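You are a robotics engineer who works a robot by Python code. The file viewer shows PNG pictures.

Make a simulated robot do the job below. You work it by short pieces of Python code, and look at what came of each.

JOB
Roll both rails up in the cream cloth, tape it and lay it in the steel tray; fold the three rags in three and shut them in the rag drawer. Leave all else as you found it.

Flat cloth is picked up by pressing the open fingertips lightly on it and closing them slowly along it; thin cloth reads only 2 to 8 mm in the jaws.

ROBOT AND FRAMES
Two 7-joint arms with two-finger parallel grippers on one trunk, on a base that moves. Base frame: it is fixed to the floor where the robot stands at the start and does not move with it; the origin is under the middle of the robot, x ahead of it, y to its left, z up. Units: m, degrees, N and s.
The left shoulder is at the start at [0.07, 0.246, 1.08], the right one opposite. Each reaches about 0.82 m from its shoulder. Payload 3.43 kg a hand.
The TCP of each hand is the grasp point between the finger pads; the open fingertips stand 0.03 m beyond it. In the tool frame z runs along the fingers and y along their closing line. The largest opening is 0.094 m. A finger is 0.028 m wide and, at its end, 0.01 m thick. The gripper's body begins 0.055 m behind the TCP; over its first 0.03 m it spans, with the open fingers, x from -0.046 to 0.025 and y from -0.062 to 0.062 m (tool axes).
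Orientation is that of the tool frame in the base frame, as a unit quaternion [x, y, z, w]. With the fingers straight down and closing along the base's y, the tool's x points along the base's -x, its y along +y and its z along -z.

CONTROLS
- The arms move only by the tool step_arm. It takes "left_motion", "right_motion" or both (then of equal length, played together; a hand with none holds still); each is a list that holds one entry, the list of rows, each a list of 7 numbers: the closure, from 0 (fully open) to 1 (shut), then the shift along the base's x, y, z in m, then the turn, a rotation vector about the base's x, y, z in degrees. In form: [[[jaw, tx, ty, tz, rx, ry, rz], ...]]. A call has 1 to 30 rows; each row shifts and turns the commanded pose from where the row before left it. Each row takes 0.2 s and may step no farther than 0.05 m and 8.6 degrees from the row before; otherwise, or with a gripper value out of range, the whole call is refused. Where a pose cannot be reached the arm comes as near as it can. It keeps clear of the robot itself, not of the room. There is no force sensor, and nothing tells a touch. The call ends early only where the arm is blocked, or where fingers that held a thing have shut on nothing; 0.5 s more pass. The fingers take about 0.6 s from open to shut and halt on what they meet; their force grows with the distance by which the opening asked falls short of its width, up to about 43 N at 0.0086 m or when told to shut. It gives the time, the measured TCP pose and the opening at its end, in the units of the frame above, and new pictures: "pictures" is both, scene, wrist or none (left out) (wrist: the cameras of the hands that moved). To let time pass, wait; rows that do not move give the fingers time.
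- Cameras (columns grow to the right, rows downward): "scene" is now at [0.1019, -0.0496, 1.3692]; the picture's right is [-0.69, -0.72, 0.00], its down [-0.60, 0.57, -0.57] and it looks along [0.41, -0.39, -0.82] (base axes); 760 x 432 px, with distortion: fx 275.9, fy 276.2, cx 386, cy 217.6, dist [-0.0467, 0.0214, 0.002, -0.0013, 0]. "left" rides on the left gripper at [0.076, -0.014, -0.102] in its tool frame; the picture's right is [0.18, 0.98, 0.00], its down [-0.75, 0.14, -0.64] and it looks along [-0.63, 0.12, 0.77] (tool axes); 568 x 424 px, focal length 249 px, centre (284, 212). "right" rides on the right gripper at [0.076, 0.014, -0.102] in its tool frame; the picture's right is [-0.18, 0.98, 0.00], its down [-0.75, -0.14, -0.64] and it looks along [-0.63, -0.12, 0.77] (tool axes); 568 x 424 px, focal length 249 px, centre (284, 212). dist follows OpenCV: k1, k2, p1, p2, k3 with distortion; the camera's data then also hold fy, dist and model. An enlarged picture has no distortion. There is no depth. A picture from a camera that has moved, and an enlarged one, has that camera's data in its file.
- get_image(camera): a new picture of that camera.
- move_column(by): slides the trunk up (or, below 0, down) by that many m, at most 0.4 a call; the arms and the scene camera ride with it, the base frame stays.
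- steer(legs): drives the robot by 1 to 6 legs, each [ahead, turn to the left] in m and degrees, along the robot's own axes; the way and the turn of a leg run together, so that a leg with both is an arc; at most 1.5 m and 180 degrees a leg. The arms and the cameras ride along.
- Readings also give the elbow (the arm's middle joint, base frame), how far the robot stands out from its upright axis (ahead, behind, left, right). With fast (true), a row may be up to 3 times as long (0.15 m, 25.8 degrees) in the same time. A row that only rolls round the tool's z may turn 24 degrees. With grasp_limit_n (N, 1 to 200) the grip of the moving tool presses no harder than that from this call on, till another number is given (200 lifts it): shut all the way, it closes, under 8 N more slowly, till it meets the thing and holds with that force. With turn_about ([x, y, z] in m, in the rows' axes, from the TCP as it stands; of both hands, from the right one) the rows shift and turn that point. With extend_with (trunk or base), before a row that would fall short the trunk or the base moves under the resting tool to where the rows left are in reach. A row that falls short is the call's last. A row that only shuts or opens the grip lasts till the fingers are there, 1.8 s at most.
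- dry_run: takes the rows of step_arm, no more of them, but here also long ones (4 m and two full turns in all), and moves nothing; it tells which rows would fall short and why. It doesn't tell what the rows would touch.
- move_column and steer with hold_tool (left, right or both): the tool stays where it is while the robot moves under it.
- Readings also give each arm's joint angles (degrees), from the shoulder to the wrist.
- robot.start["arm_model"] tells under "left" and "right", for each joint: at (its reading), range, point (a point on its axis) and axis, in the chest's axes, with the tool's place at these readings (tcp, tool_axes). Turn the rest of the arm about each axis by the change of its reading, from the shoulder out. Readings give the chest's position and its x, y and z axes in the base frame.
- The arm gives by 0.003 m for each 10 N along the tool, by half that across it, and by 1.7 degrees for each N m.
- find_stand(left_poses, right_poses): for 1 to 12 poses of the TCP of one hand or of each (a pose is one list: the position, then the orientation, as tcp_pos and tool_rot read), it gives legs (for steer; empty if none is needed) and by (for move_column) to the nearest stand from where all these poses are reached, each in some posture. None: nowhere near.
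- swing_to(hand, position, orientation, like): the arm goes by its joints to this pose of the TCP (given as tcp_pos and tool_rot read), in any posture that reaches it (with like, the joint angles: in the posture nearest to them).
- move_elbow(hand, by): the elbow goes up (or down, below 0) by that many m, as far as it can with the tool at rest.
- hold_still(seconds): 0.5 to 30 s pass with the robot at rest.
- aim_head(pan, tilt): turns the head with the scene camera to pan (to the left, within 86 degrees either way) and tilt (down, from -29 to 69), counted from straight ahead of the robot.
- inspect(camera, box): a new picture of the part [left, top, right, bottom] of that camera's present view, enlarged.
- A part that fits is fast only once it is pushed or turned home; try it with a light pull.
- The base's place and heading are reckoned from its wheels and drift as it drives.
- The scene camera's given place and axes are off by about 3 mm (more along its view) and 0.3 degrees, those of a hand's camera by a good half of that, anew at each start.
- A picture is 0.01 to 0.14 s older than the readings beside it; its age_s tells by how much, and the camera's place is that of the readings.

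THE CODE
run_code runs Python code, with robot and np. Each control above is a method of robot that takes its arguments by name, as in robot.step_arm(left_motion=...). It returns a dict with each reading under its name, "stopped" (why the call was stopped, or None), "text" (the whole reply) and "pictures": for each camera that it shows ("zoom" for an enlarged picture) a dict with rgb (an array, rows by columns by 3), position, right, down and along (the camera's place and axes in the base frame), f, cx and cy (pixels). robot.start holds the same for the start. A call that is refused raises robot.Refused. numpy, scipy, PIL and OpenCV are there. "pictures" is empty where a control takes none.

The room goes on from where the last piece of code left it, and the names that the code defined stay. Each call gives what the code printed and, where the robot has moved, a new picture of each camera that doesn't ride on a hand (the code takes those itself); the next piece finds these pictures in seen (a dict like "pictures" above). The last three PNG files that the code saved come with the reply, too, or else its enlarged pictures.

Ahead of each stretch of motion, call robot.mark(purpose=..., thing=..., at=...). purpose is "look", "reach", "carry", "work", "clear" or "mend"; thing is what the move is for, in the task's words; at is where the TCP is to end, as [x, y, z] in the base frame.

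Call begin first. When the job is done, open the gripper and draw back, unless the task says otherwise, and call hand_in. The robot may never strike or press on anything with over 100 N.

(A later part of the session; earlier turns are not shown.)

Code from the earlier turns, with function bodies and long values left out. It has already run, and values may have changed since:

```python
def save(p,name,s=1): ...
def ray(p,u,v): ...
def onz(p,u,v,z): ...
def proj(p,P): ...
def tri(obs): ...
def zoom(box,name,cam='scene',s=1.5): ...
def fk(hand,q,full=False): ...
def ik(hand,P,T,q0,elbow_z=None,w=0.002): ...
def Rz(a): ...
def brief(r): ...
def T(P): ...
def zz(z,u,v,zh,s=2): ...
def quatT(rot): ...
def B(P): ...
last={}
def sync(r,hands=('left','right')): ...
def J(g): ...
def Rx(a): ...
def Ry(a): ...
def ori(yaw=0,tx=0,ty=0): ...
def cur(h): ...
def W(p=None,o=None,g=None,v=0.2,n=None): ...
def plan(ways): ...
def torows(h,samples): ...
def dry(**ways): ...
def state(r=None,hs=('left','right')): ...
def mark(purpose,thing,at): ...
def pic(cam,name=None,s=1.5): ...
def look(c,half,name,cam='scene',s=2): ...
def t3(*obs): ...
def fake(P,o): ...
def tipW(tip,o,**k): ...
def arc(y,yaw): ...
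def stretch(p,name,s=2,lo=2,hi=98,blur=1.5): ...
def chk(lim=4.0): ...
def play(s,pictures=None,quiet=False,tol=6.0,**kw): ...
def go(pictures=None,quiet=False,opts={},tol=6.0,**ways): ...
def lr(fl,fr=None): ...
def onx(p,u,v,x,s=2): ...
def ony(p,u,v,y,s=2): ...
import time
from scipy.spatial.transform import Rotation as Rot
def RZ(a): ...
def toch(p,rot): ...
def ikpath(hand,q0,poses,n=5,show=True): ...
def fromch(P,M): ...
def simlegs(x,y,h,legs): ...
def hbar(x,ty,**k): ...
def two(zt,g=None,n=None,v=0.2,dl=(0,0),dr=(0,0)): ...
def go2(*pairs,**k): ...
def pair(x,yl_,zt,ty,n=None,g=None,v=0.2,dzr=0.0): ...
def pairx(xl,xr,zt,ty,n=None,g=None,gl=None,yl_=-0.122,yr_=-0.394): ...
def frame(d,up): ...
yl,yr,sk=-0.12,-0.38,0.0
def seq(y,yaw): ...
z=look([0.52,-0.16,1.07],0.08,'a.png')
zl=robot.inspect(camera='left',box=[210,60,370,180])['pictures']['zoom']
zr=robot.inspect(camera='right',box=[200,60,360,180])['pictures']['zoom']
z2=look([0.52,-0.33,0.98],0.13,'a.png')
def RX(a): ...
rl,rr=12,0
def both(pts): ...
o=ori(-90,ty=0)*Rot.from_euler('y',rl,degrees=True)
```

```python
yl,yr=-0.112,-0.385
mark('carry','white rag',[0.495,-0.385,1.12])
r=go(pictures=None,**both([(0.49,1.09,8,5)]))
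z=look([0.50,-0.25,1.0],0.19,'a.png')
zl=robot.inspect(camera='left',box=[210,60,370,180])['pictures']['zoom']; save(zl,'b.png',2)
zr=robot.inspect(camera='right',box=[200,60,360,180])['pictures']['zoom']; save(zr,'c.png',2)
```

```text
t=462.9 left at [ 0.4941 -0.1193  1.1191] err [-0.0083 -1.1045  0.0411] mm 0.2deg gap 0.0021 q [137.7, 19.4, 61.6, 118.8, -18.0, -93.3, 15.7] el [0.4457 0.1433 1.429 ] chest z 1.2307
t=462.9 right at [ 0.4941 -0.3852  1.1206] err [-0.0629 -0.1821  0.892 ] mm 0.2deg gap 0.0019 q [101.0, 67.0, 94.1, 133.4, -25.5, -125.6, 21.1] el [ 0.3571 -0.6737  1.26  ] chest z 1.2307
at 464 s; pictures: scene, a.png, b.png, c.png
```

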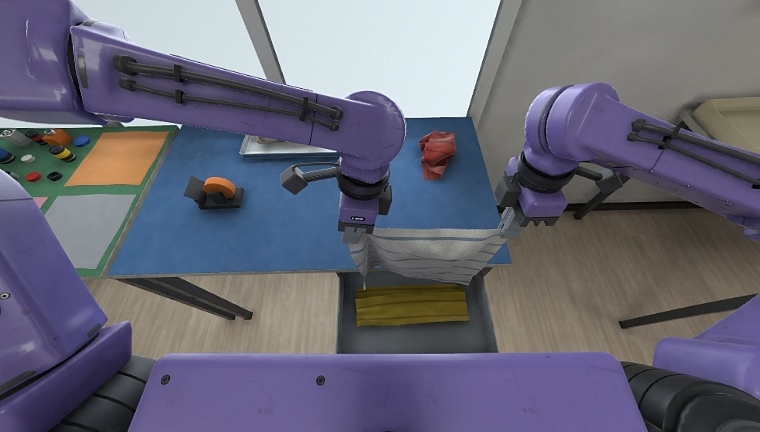

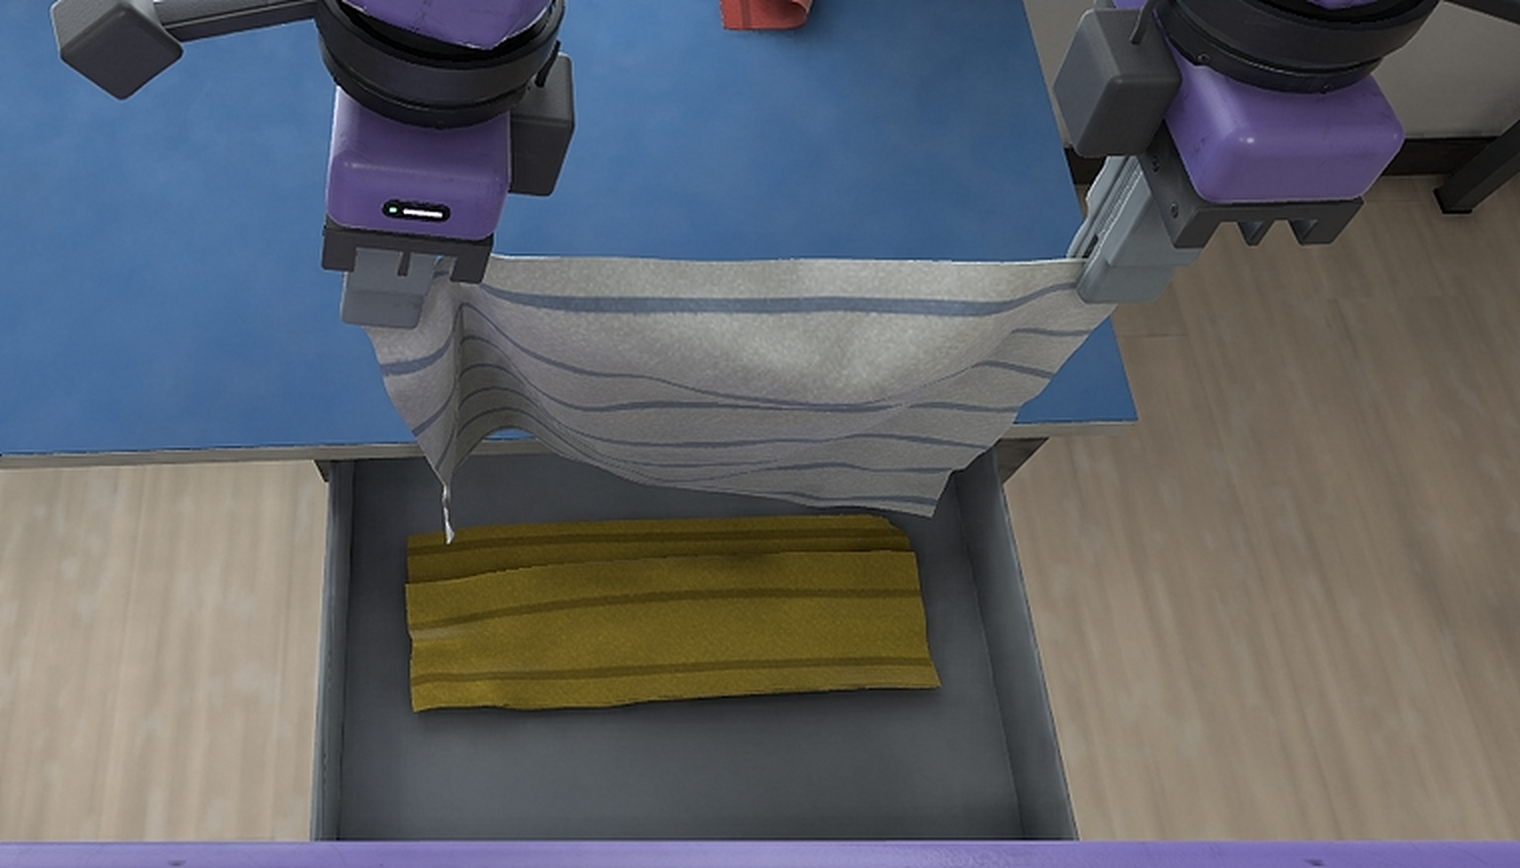

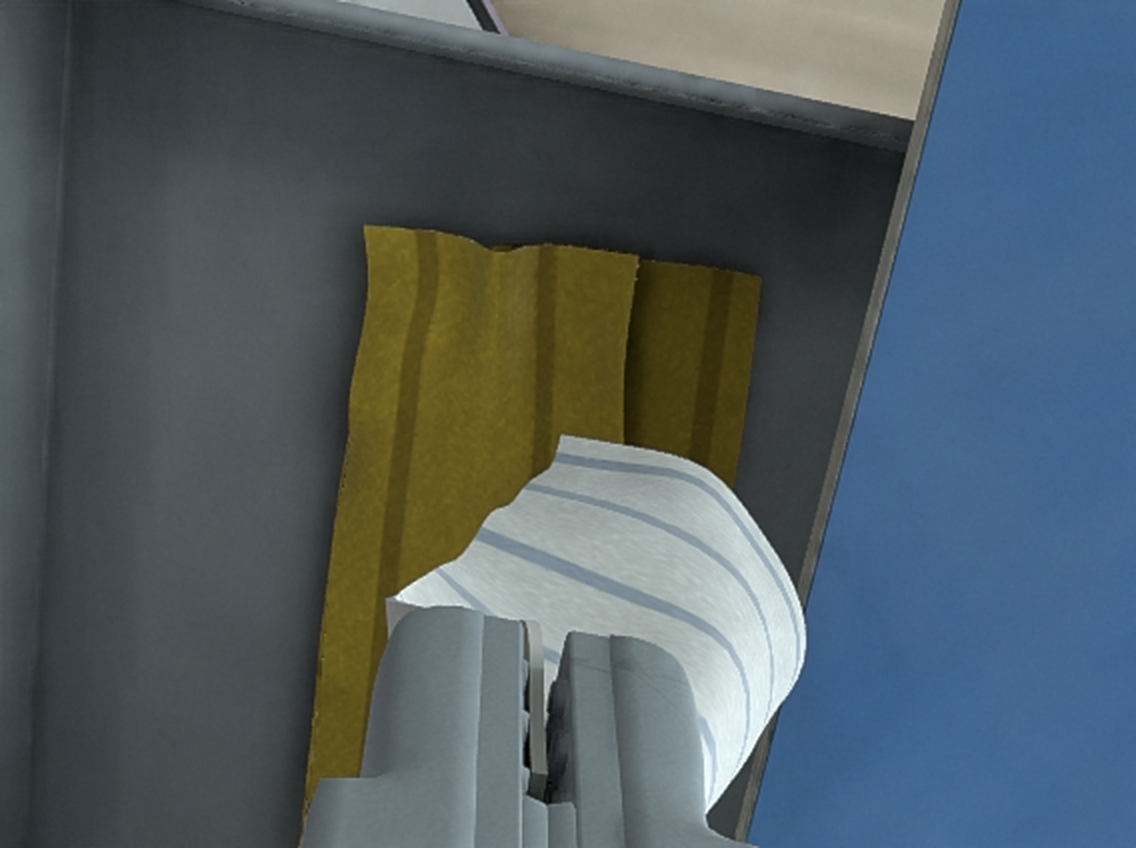

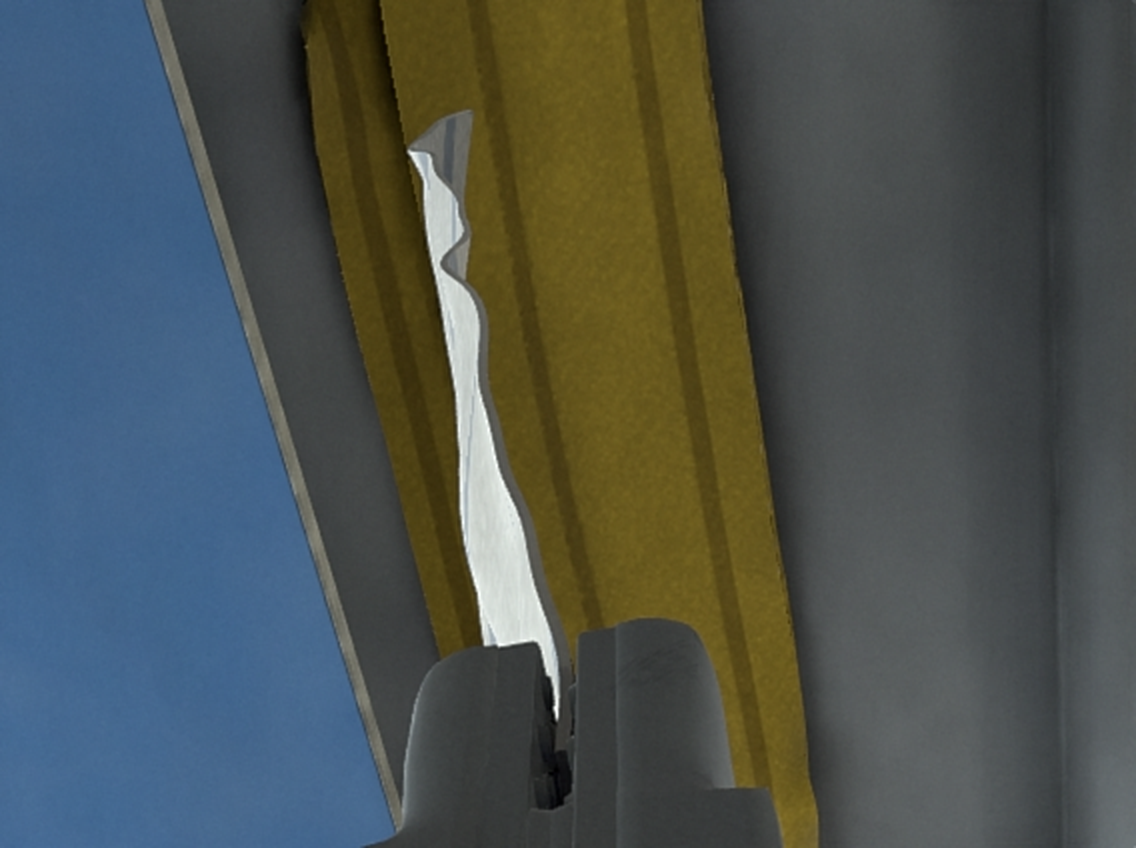

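```python
yl,yr=-0.103,-0.393
mark('carry','white rag',[0.485,-0.393,1.09])
r=go(pictures=None,**both([(0.485,1.06,8,4)]))
time.sleep(1.0)
z=look([0.49,-0.25,0.97],0.19,'a.png')
zl=robot.inspect(camera='left',box=[210,60,370,180])['pictures']['zoom']; save(zl,'b.png',2)
zr=robot.inspect(camera='right',box=[200,60,360,180])['pictures']['zoom']; save(zr,'c.png',2)
```

```text
t=466.0 left at [ 0.4891 -0.1102  1.0893] err [ 0.0093 -0.9363  0.2411] mm 0.2deg gap 0.0021 q [135.6, 19.9, 59.2, 122.0, -23.6, -88.3, 15.5] el [0.4534 0.1455 1.421 ] chest z 1.2305
t=466.0 right at [ 0.4883 -0.394   1.0911] err [-0.9211 -0.9873  1.392 ] mm 0.2deg gap 0.0019 q [95.3, 70.2, 94.5, 136.0, -32.3, -122.6, 18.0] el [ 0.3445 -0.6804  1.245 ] chest z 1.2305
at 466 s; pictures: scene, a.png, b.png, c.png
```

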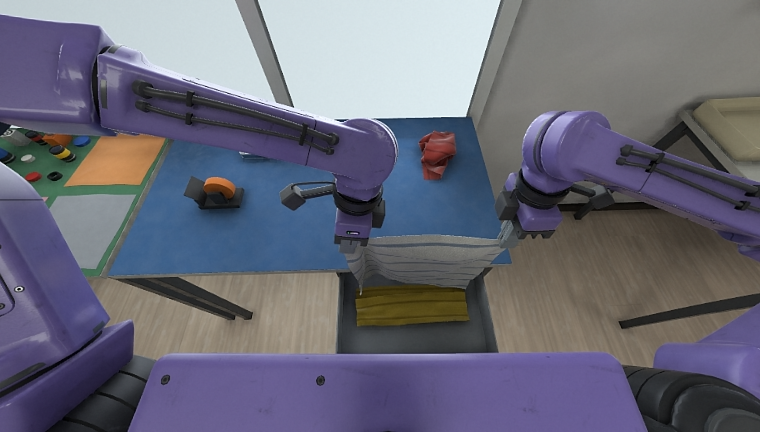

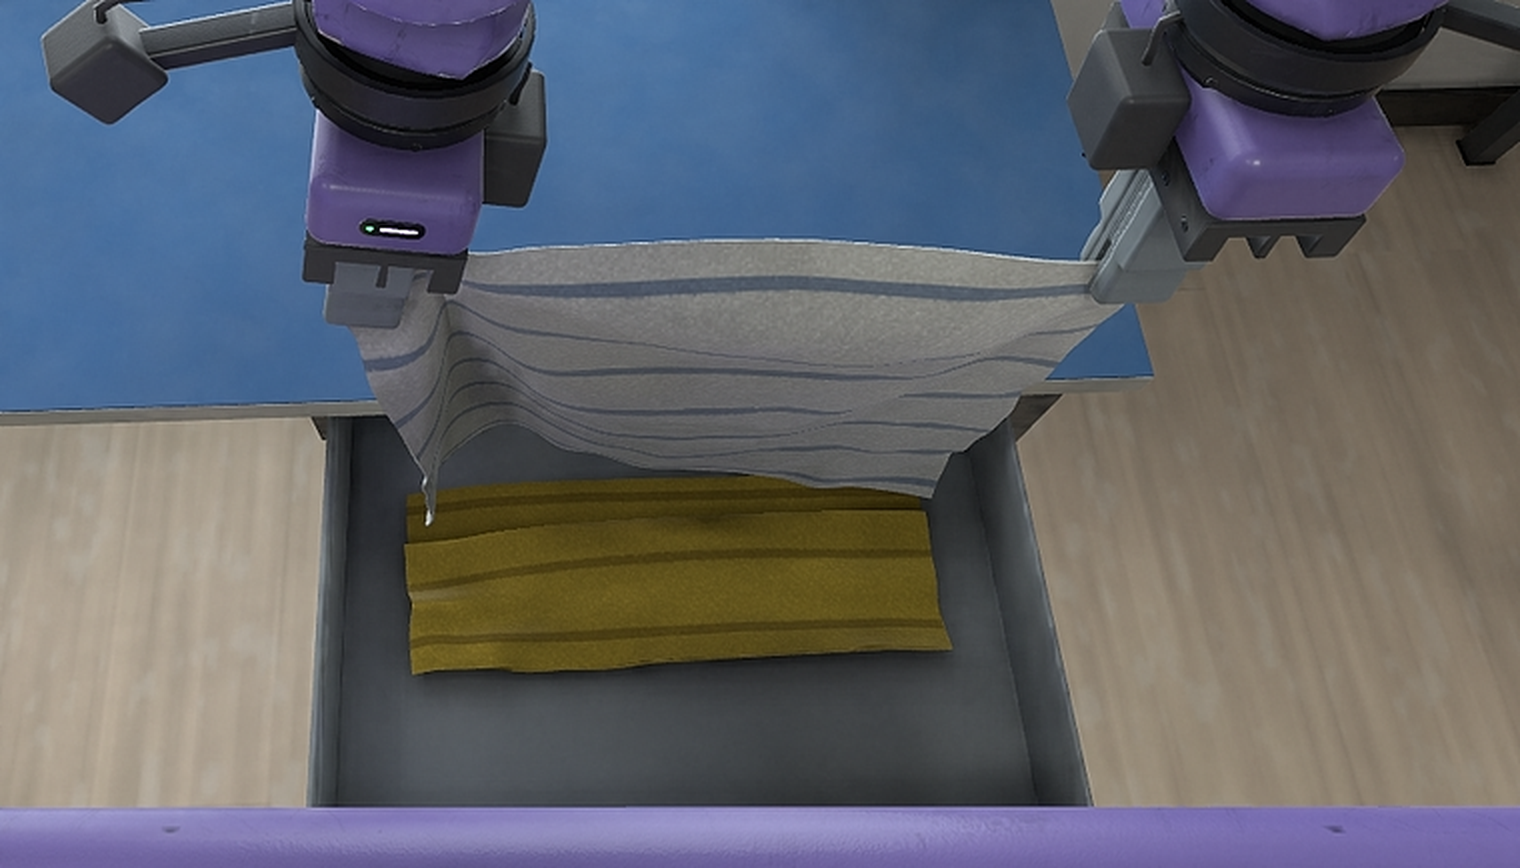

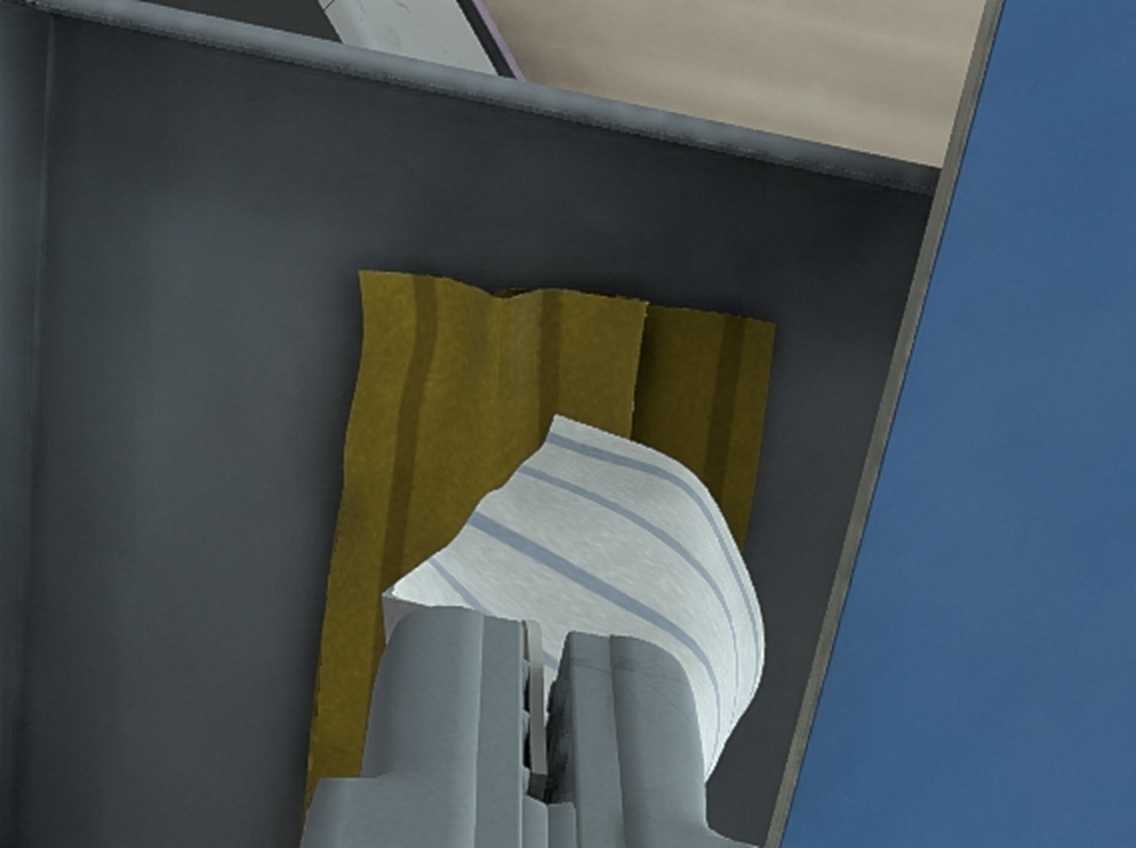

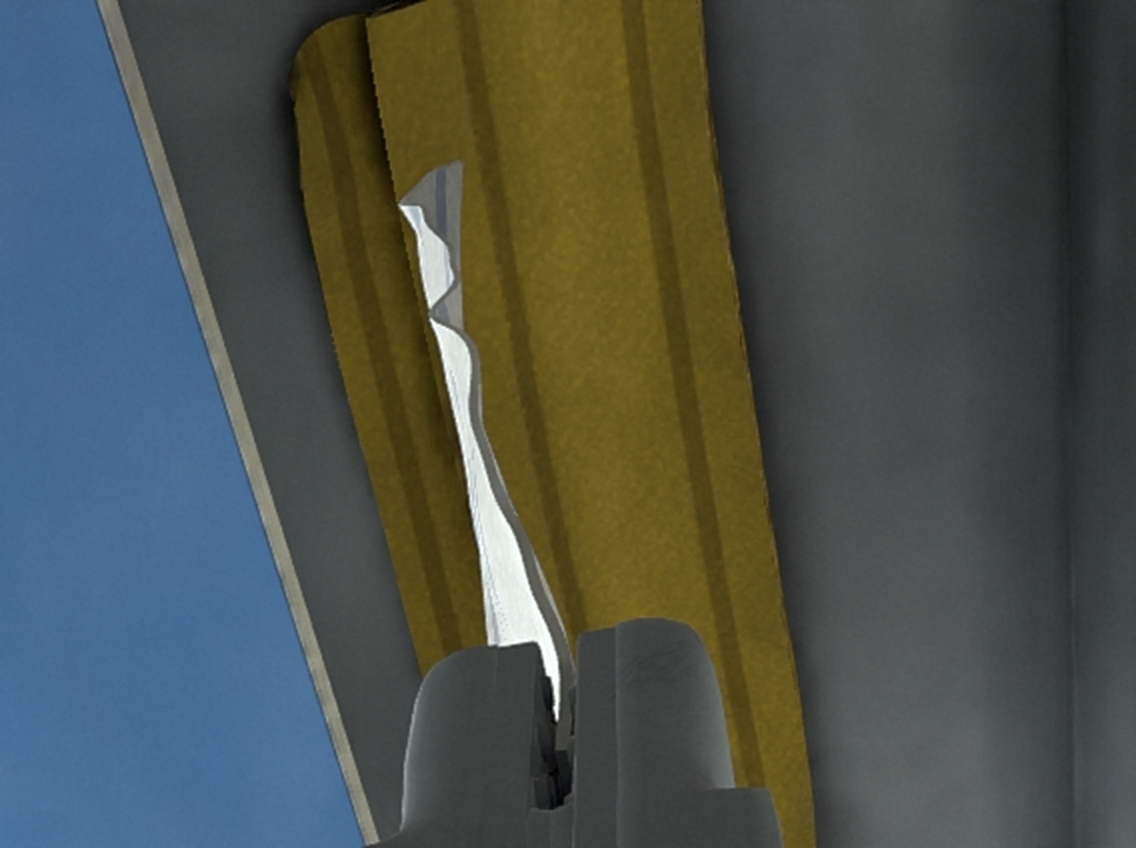

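```python
yl,yr=-0.093,-0.403
mark('carry','white rag',[0.485,-0.403,1.04])
r=go(pictures=None,**both([(0.485,1.01,10,4)]))
time.sleep(1.0)
z=look([0.49,-0.25,0.90],0.19,'a.png')
zl=robot.inspect(camera='left',box=[210,60,370,180])['pictures']['zoom']; save(zl,'b.png',2)
zr=robot.inspect(camera='right',box=[200,60,360,180])['pictures']['zoom']; save(zr,'c.png',2)
```

```text
t=467.6 left at [ 0.4904 -0.1017  1.0386] err [ 0.2563 -2.4383 -0.2986] mm 0.6deg gap 0.0021 q [128.8, 19.7, 55.4, 122.8, -32.4, -82.3, 14.4] el [0.4752 0.1457 1.394 ] chest z 1.2313
t=467.6 right at [ 0.49   -0.4028  1.0407] err [-0.1895  0.1515  1.1558] mm 0.3deg gap 0.0019 q [88.4, 71.8, 91.0, 135.3, -43.2, -116.0, 11.0] el [ 0.3381 -0.6835  1.229 ] chest z 1.2313
at 468 s; pictures: scene, a.png, b.png, c.png
```

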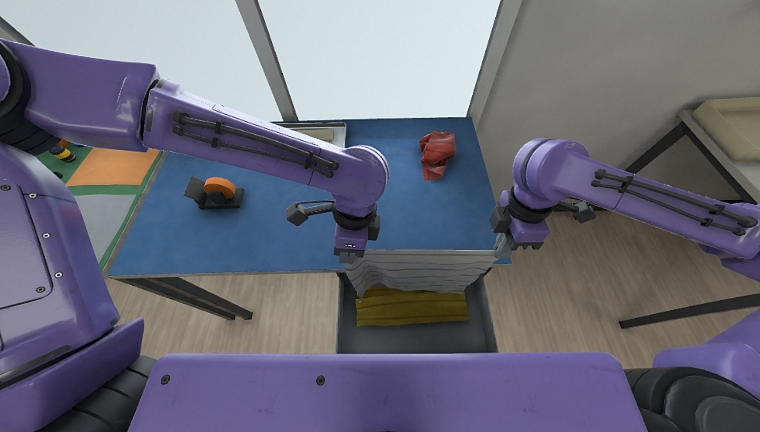

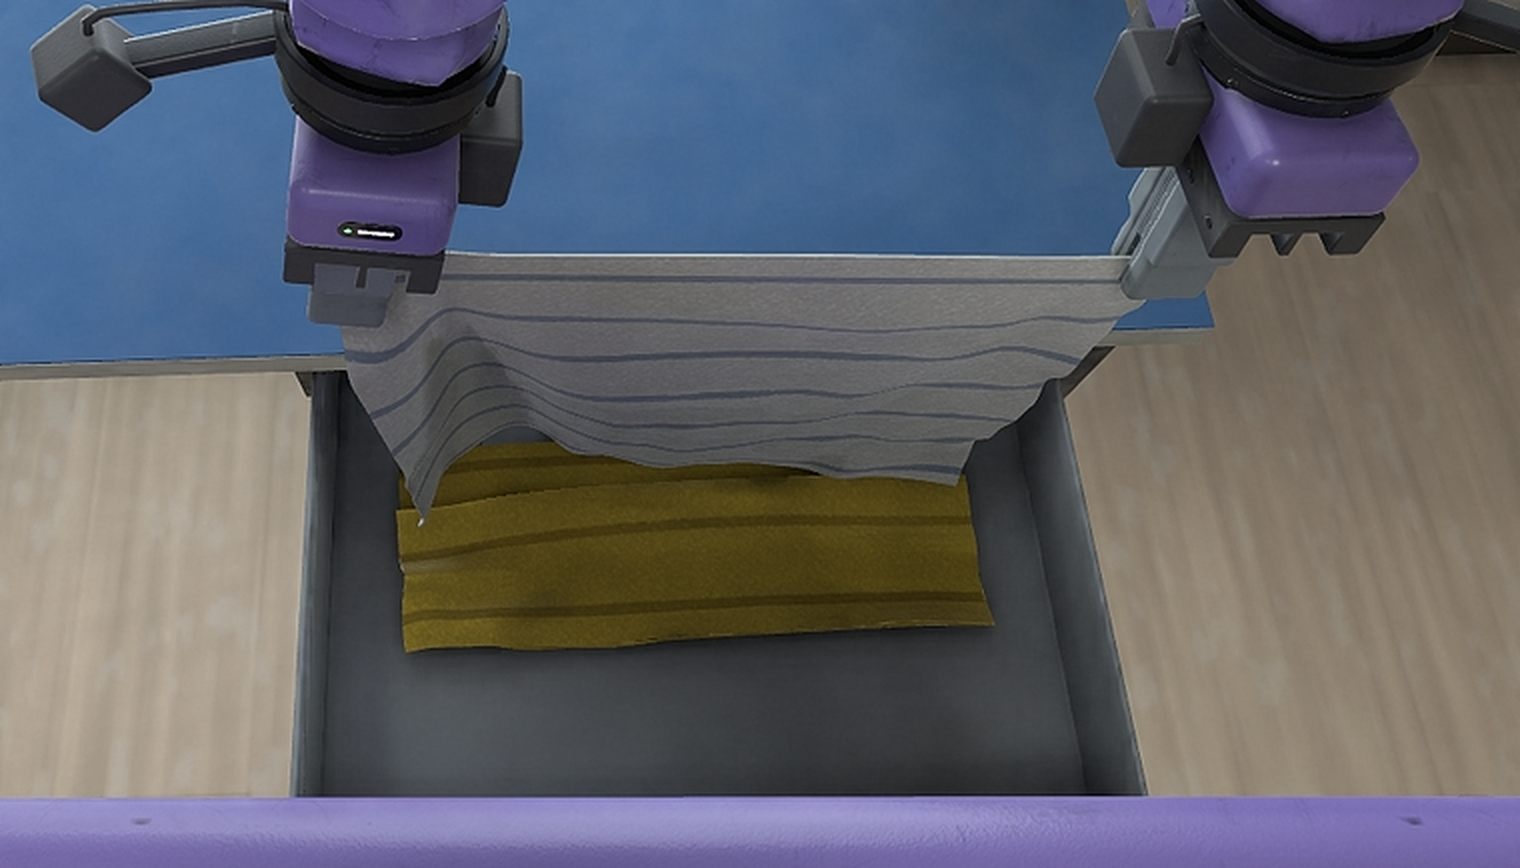

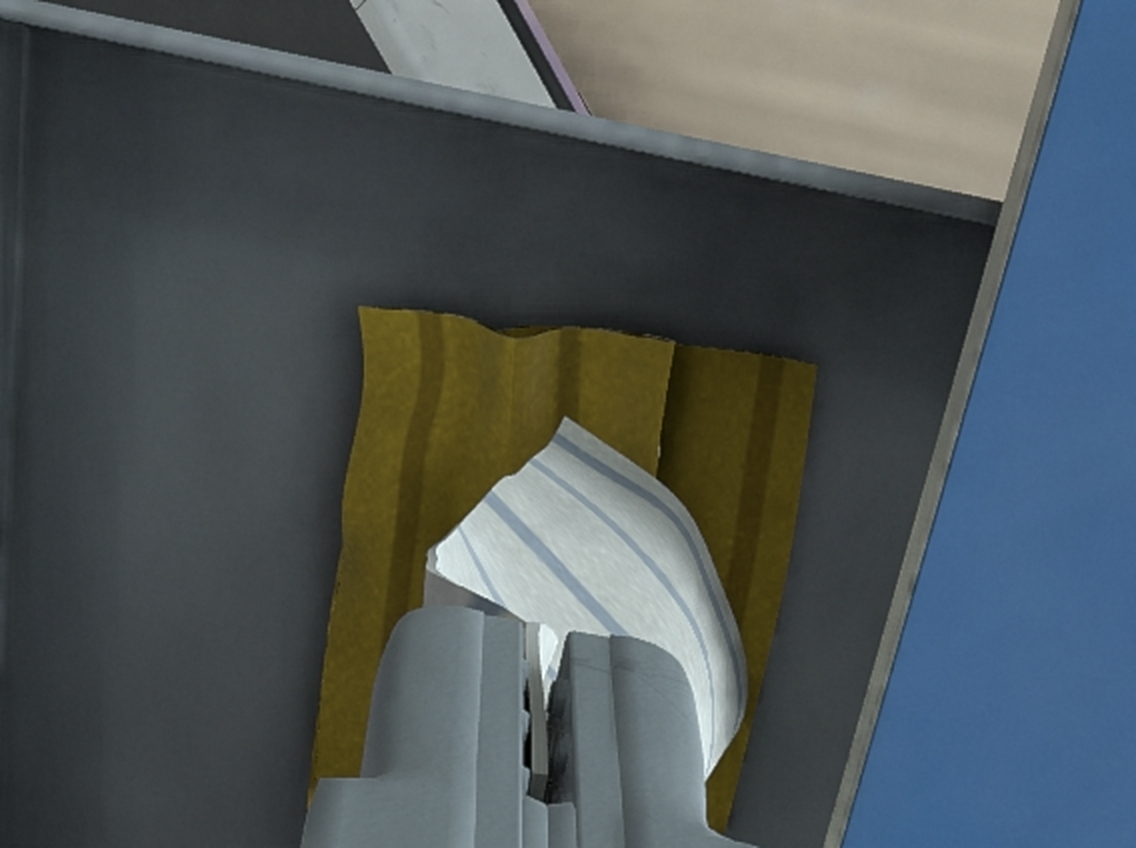

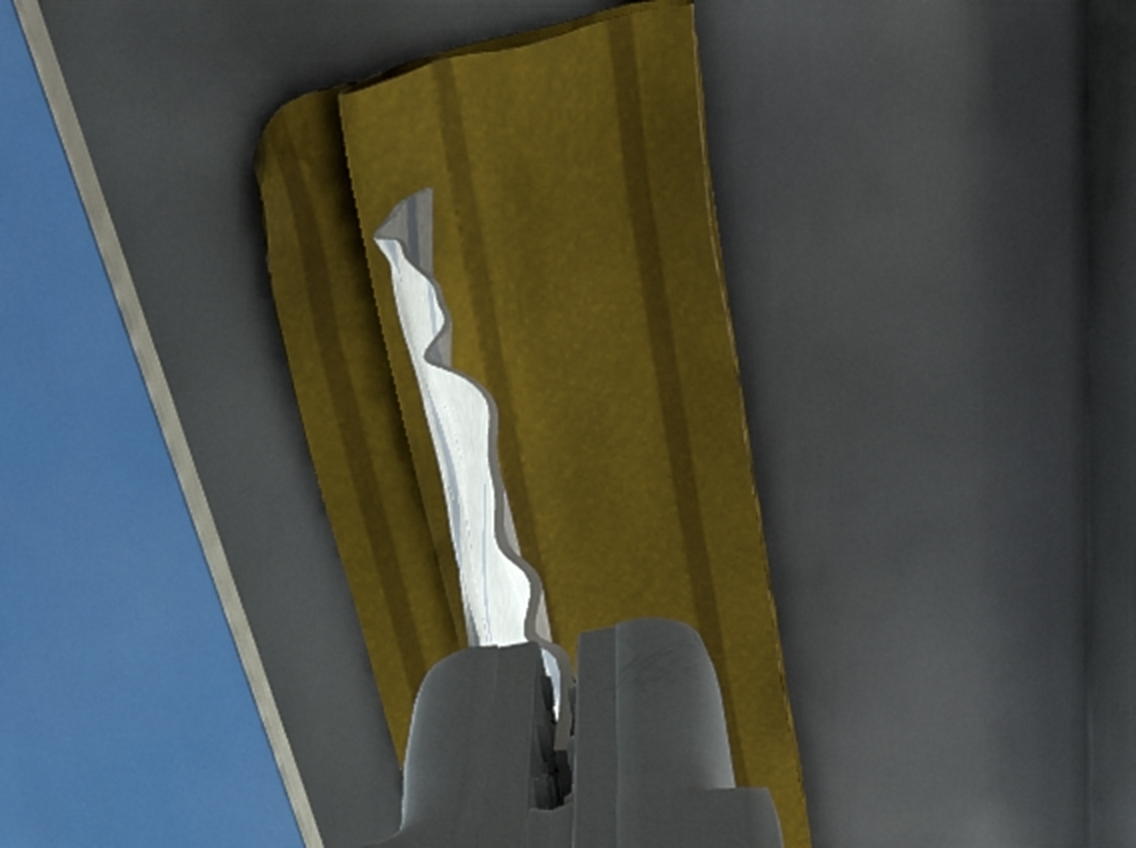

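```python
print(t3((z,422,524),(zl,566,417)),t3((z,957,485),(zr,431,188)))
dzl,dzr=-0.003,0.004
def both(pts):
    wl=[];wr=[]
    for p in pts:
        x,zt,ty,n=p[:4]; g=p[4] if len(p)>4 else None
        wl.append(tipW([x-sk,yl,zt+dzl],ori(-90,ty=ty)*Rot.from_euler('y',rl,degrees=True),n=n,g=g)); wr.append(tipW([x+sk,yr,zt+dzr],ori(90,ty=ty)*Rot.from_euler('y',rr,degrees=True),n=n,g=g))
    return dict(left=wl,right=wr)
yl,yr=-0.094,-0.401
P1=[(0.508,0.978,8,3),(0.485,0.958,12,3),(0.435,0.925,20,4),(0.372,0.866,27,6)]
dry(**both(P1))
dry(**both([(0.508,0.978,8,1),(0.372,0.866,27,3),(0.405,0.874,20,1),(0.455,0.847,10,2),(0.502,0.815,0,2),(0.507,0.763,-10,2),(0.465,0.747,-15,1),(0.415,0.717,-20,2),(0.385,0.72,-15,1),(0.385,0.8,5,3)]))
```

```text
(array([ 0.461 , -0.1026,  0.7407]), [0.0028, 0.0028]) (array([ 0.4757, -0.3923,  0.7395]), [0.0014, 0.0014])
dry 16 rows: every row is in reach
dry 22 rows: every row is in reach
at 468 s; pictures: scene
```

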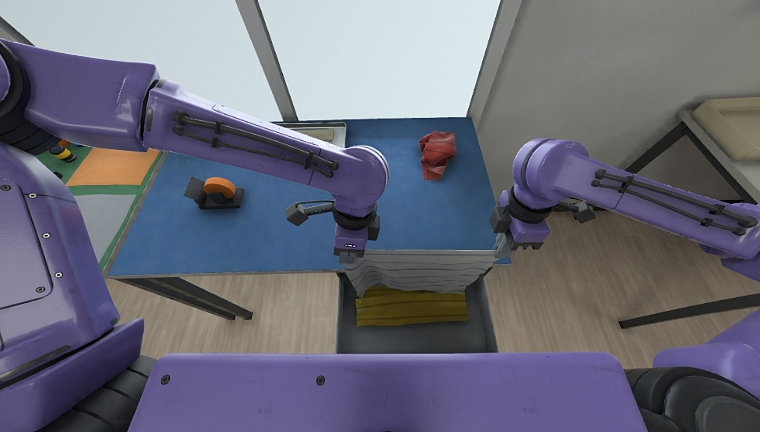

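```python
dzl,dzr=-0.002,0.002
mark('work','white rag',[0.385,-0.401,0.895])
r=go(pictures=None,**both([(0.518,0.982,8,4),(0.495,0.962,12,2),(0.445,0.93,20,4),(0.372,0.868,27,6)]))
z=look([0.44,-0.25,0.76],0.19,'a.png')
pl=pic('left','b.png',2); pr=pic('right','c.png',2)
```

```text
t=471.7 left at [ 0.3851 -0.1022  0.8922] err [-0.2694 -2.0033  0.0539] mm 0.5deg gap 0.0021 q [104.8, 10.4, 46.8, 121.7, -45.4, -65.7, 13.3] el [0.5283 0.0997 1.285 ] chest z 1.2307
t=471.7 right at [ 0.3853 -0.4015  0.8976] err [-0.322  -0.4726  0.8698] mm 0.2deg gap 0.0019 q [67.5, 71.5, 78.2, 135.6, -63.3, -101.7, 4.3] el [ 0.3276 -0.6834  1.179 ] chest z 1.2307
at 472 s; pictures: scene, a.png, b.png, c.png
```

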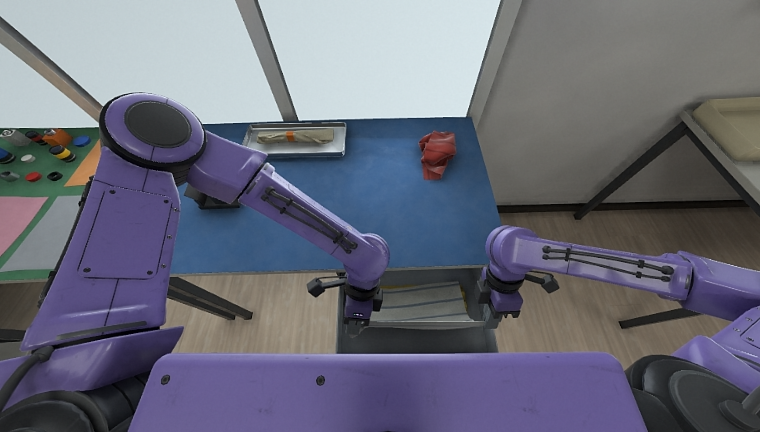

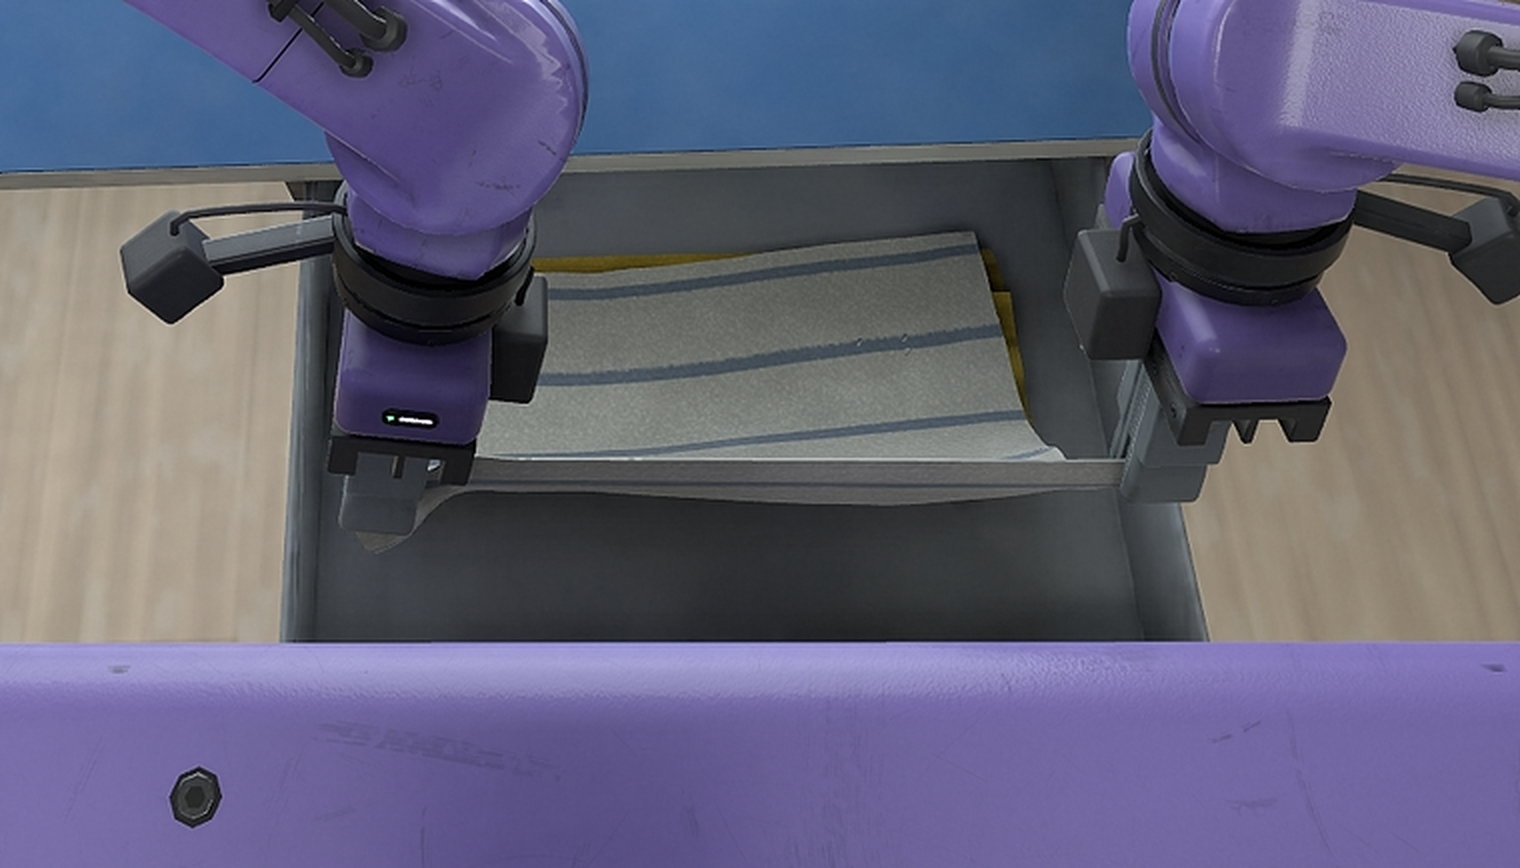

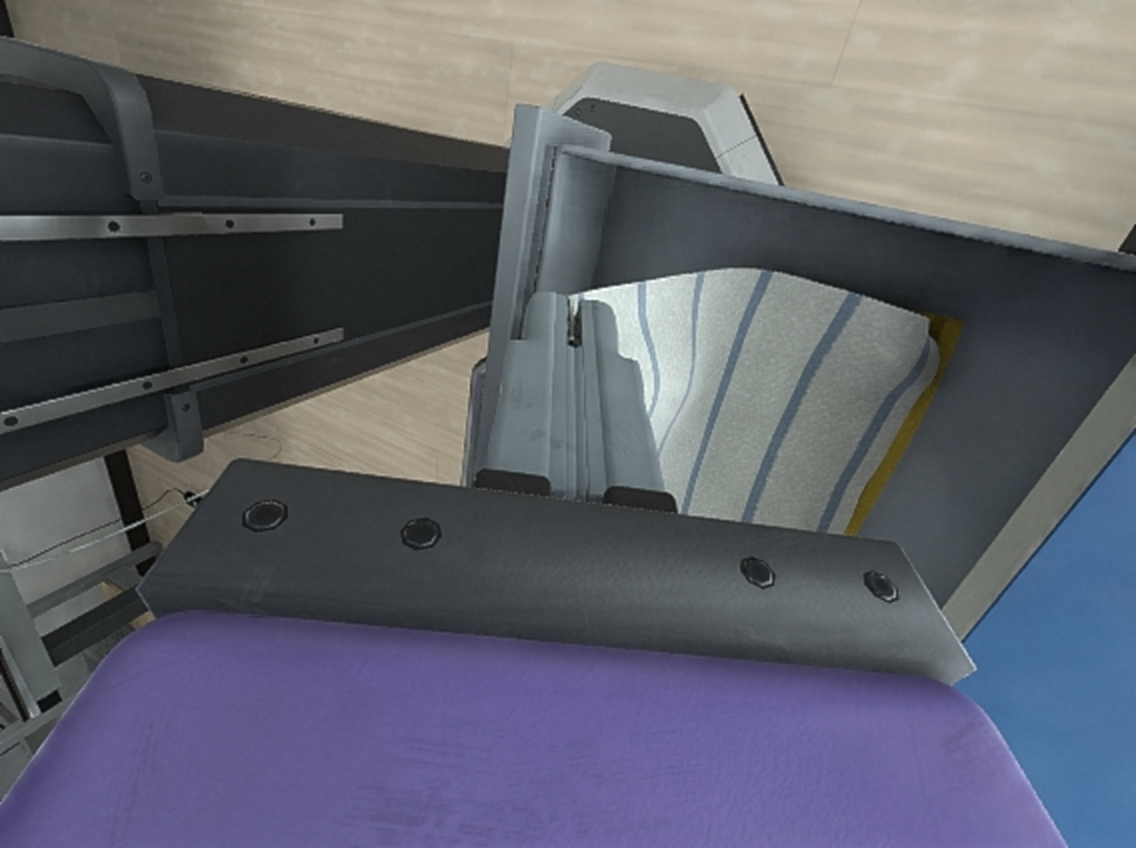

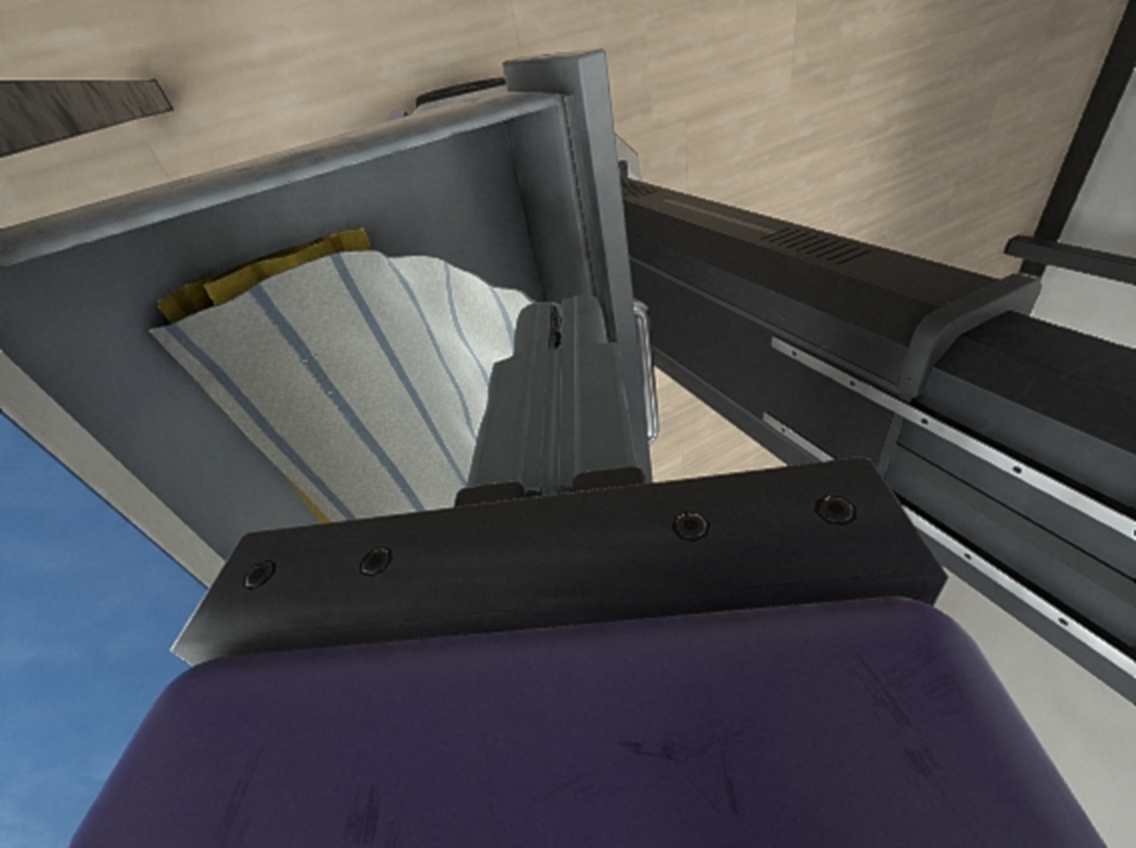

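```python
print('right far corner',t3((z,974,232),(pr,150,329)))
for uv in [(545,274),(700,261),(850,242)]: print(zz(z,*uv,0.695))
for uv in [(927,317),(940,350),(855,294),(765,270),(860,500)]: print('L',uv,zz(pl,*uv,0.695))
print('stripe ends R',t3((z,980,250),(pr,168,323)),t3((z,998,330),(pr,255,287)),t3((z,1022,414),(pr,335,255)))
zl=robot.inspect(camera='left',box=[400,125,500,200])['pictures']['zoom']; save(zl,'b.png',2)
```

```text
right far corner (array([ 0.5228, -0.3959,  0.6996]), [0.0005, 0.0005])
[ 0.5092 -0.1655  0.695 ]
[ 0.5136 -0.2484  0.695 ]
[ 0.5213 -0.3298  0.695 ]
L (927, 317) [ 0.4957 -0.0843  0.695 ]
L (940, 350) [ 0.5083 -0.0983  0.695 ]
L (855, 294) [ 0.4601 -0.0819  0.695 ]
L (765, 270) [ 0.4128 -0.081   0.695 ]
L (860, 500) [ 0.5101 -0.1944  0.695 ]
stripe ends R (array([ 0.5128, -0.3967,  0.7029]), [0.0002, 0.0002]) (array([ 0.4703, -0.3992,  0.7025]), [0.0004, 0.0004]) (array([ 0.4277, -0.4027,  0.7077]), [0.0001, 0.0001])
at 472 s; pictures: b.png
```

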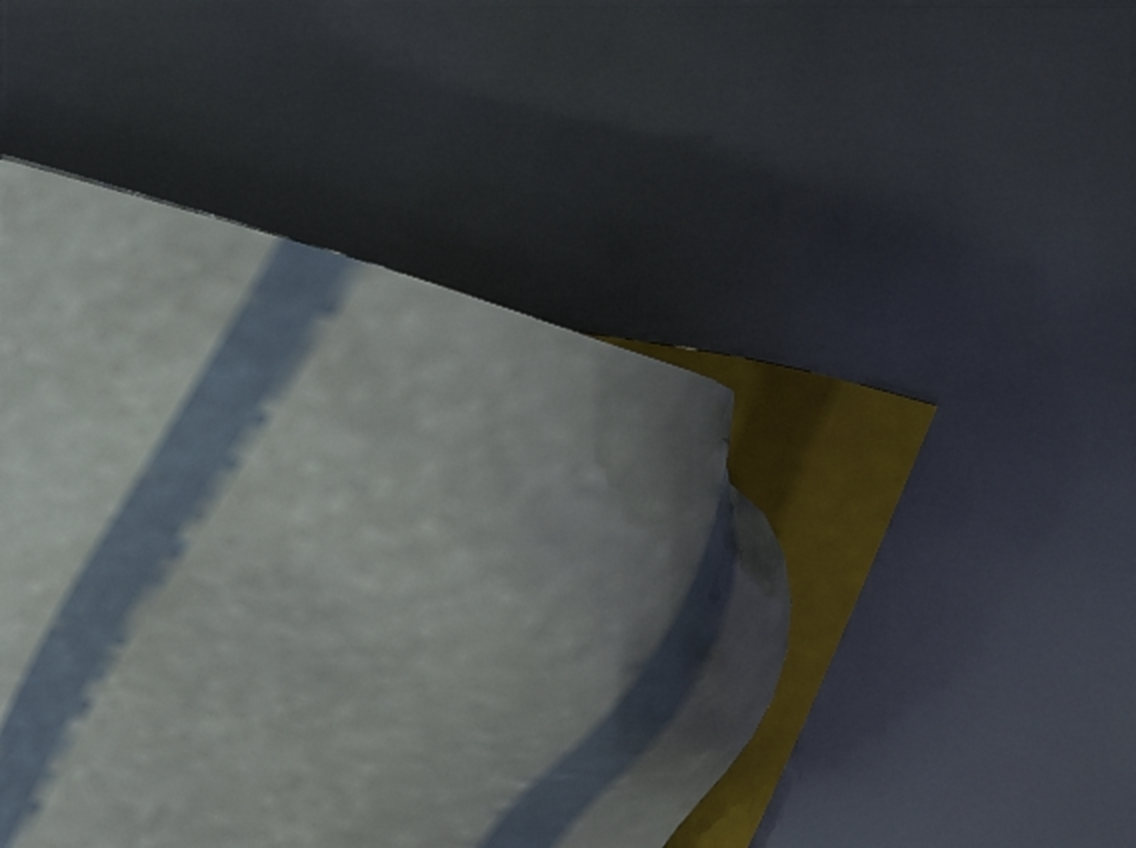

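```python
sk=-0.005
mark('work','white rag',[0.35,-0.401,0.895])
r=go(pictures=None,**both([(0.338,0.866,31,4)]))
z=look([0.44,-0.25,0.76],0.19,'a.png')
pl=pic('left','b.png',2); pr=pic('right','c.png',2)
```

```text
t=473.1 left at [ 0.3578 -0.1021  0.8887] err [-0.301  -1.866  -0.4531] mm 0.4deg gap 0.0021 q [101.8, 10.3, 47.0, 122.6, -44.6, -65.3, 13.4] el [0.5314 0.0996 1.271 ] chest z 1.2311
t=473.1 right at [ 0.348  -0.4011  0.8946] err [-0.4782 -0.0631  0.885 ] mm 0.5deg gap 0.0019 q [63.5, 73.6, 77.7, 138.9, -64.3, -101.7, 6.0] el [ 0.3142 -0.6873  1.177 ] chest z 1.2311
at 473 s; pictures: scene, a.png, b.png, c.png
```

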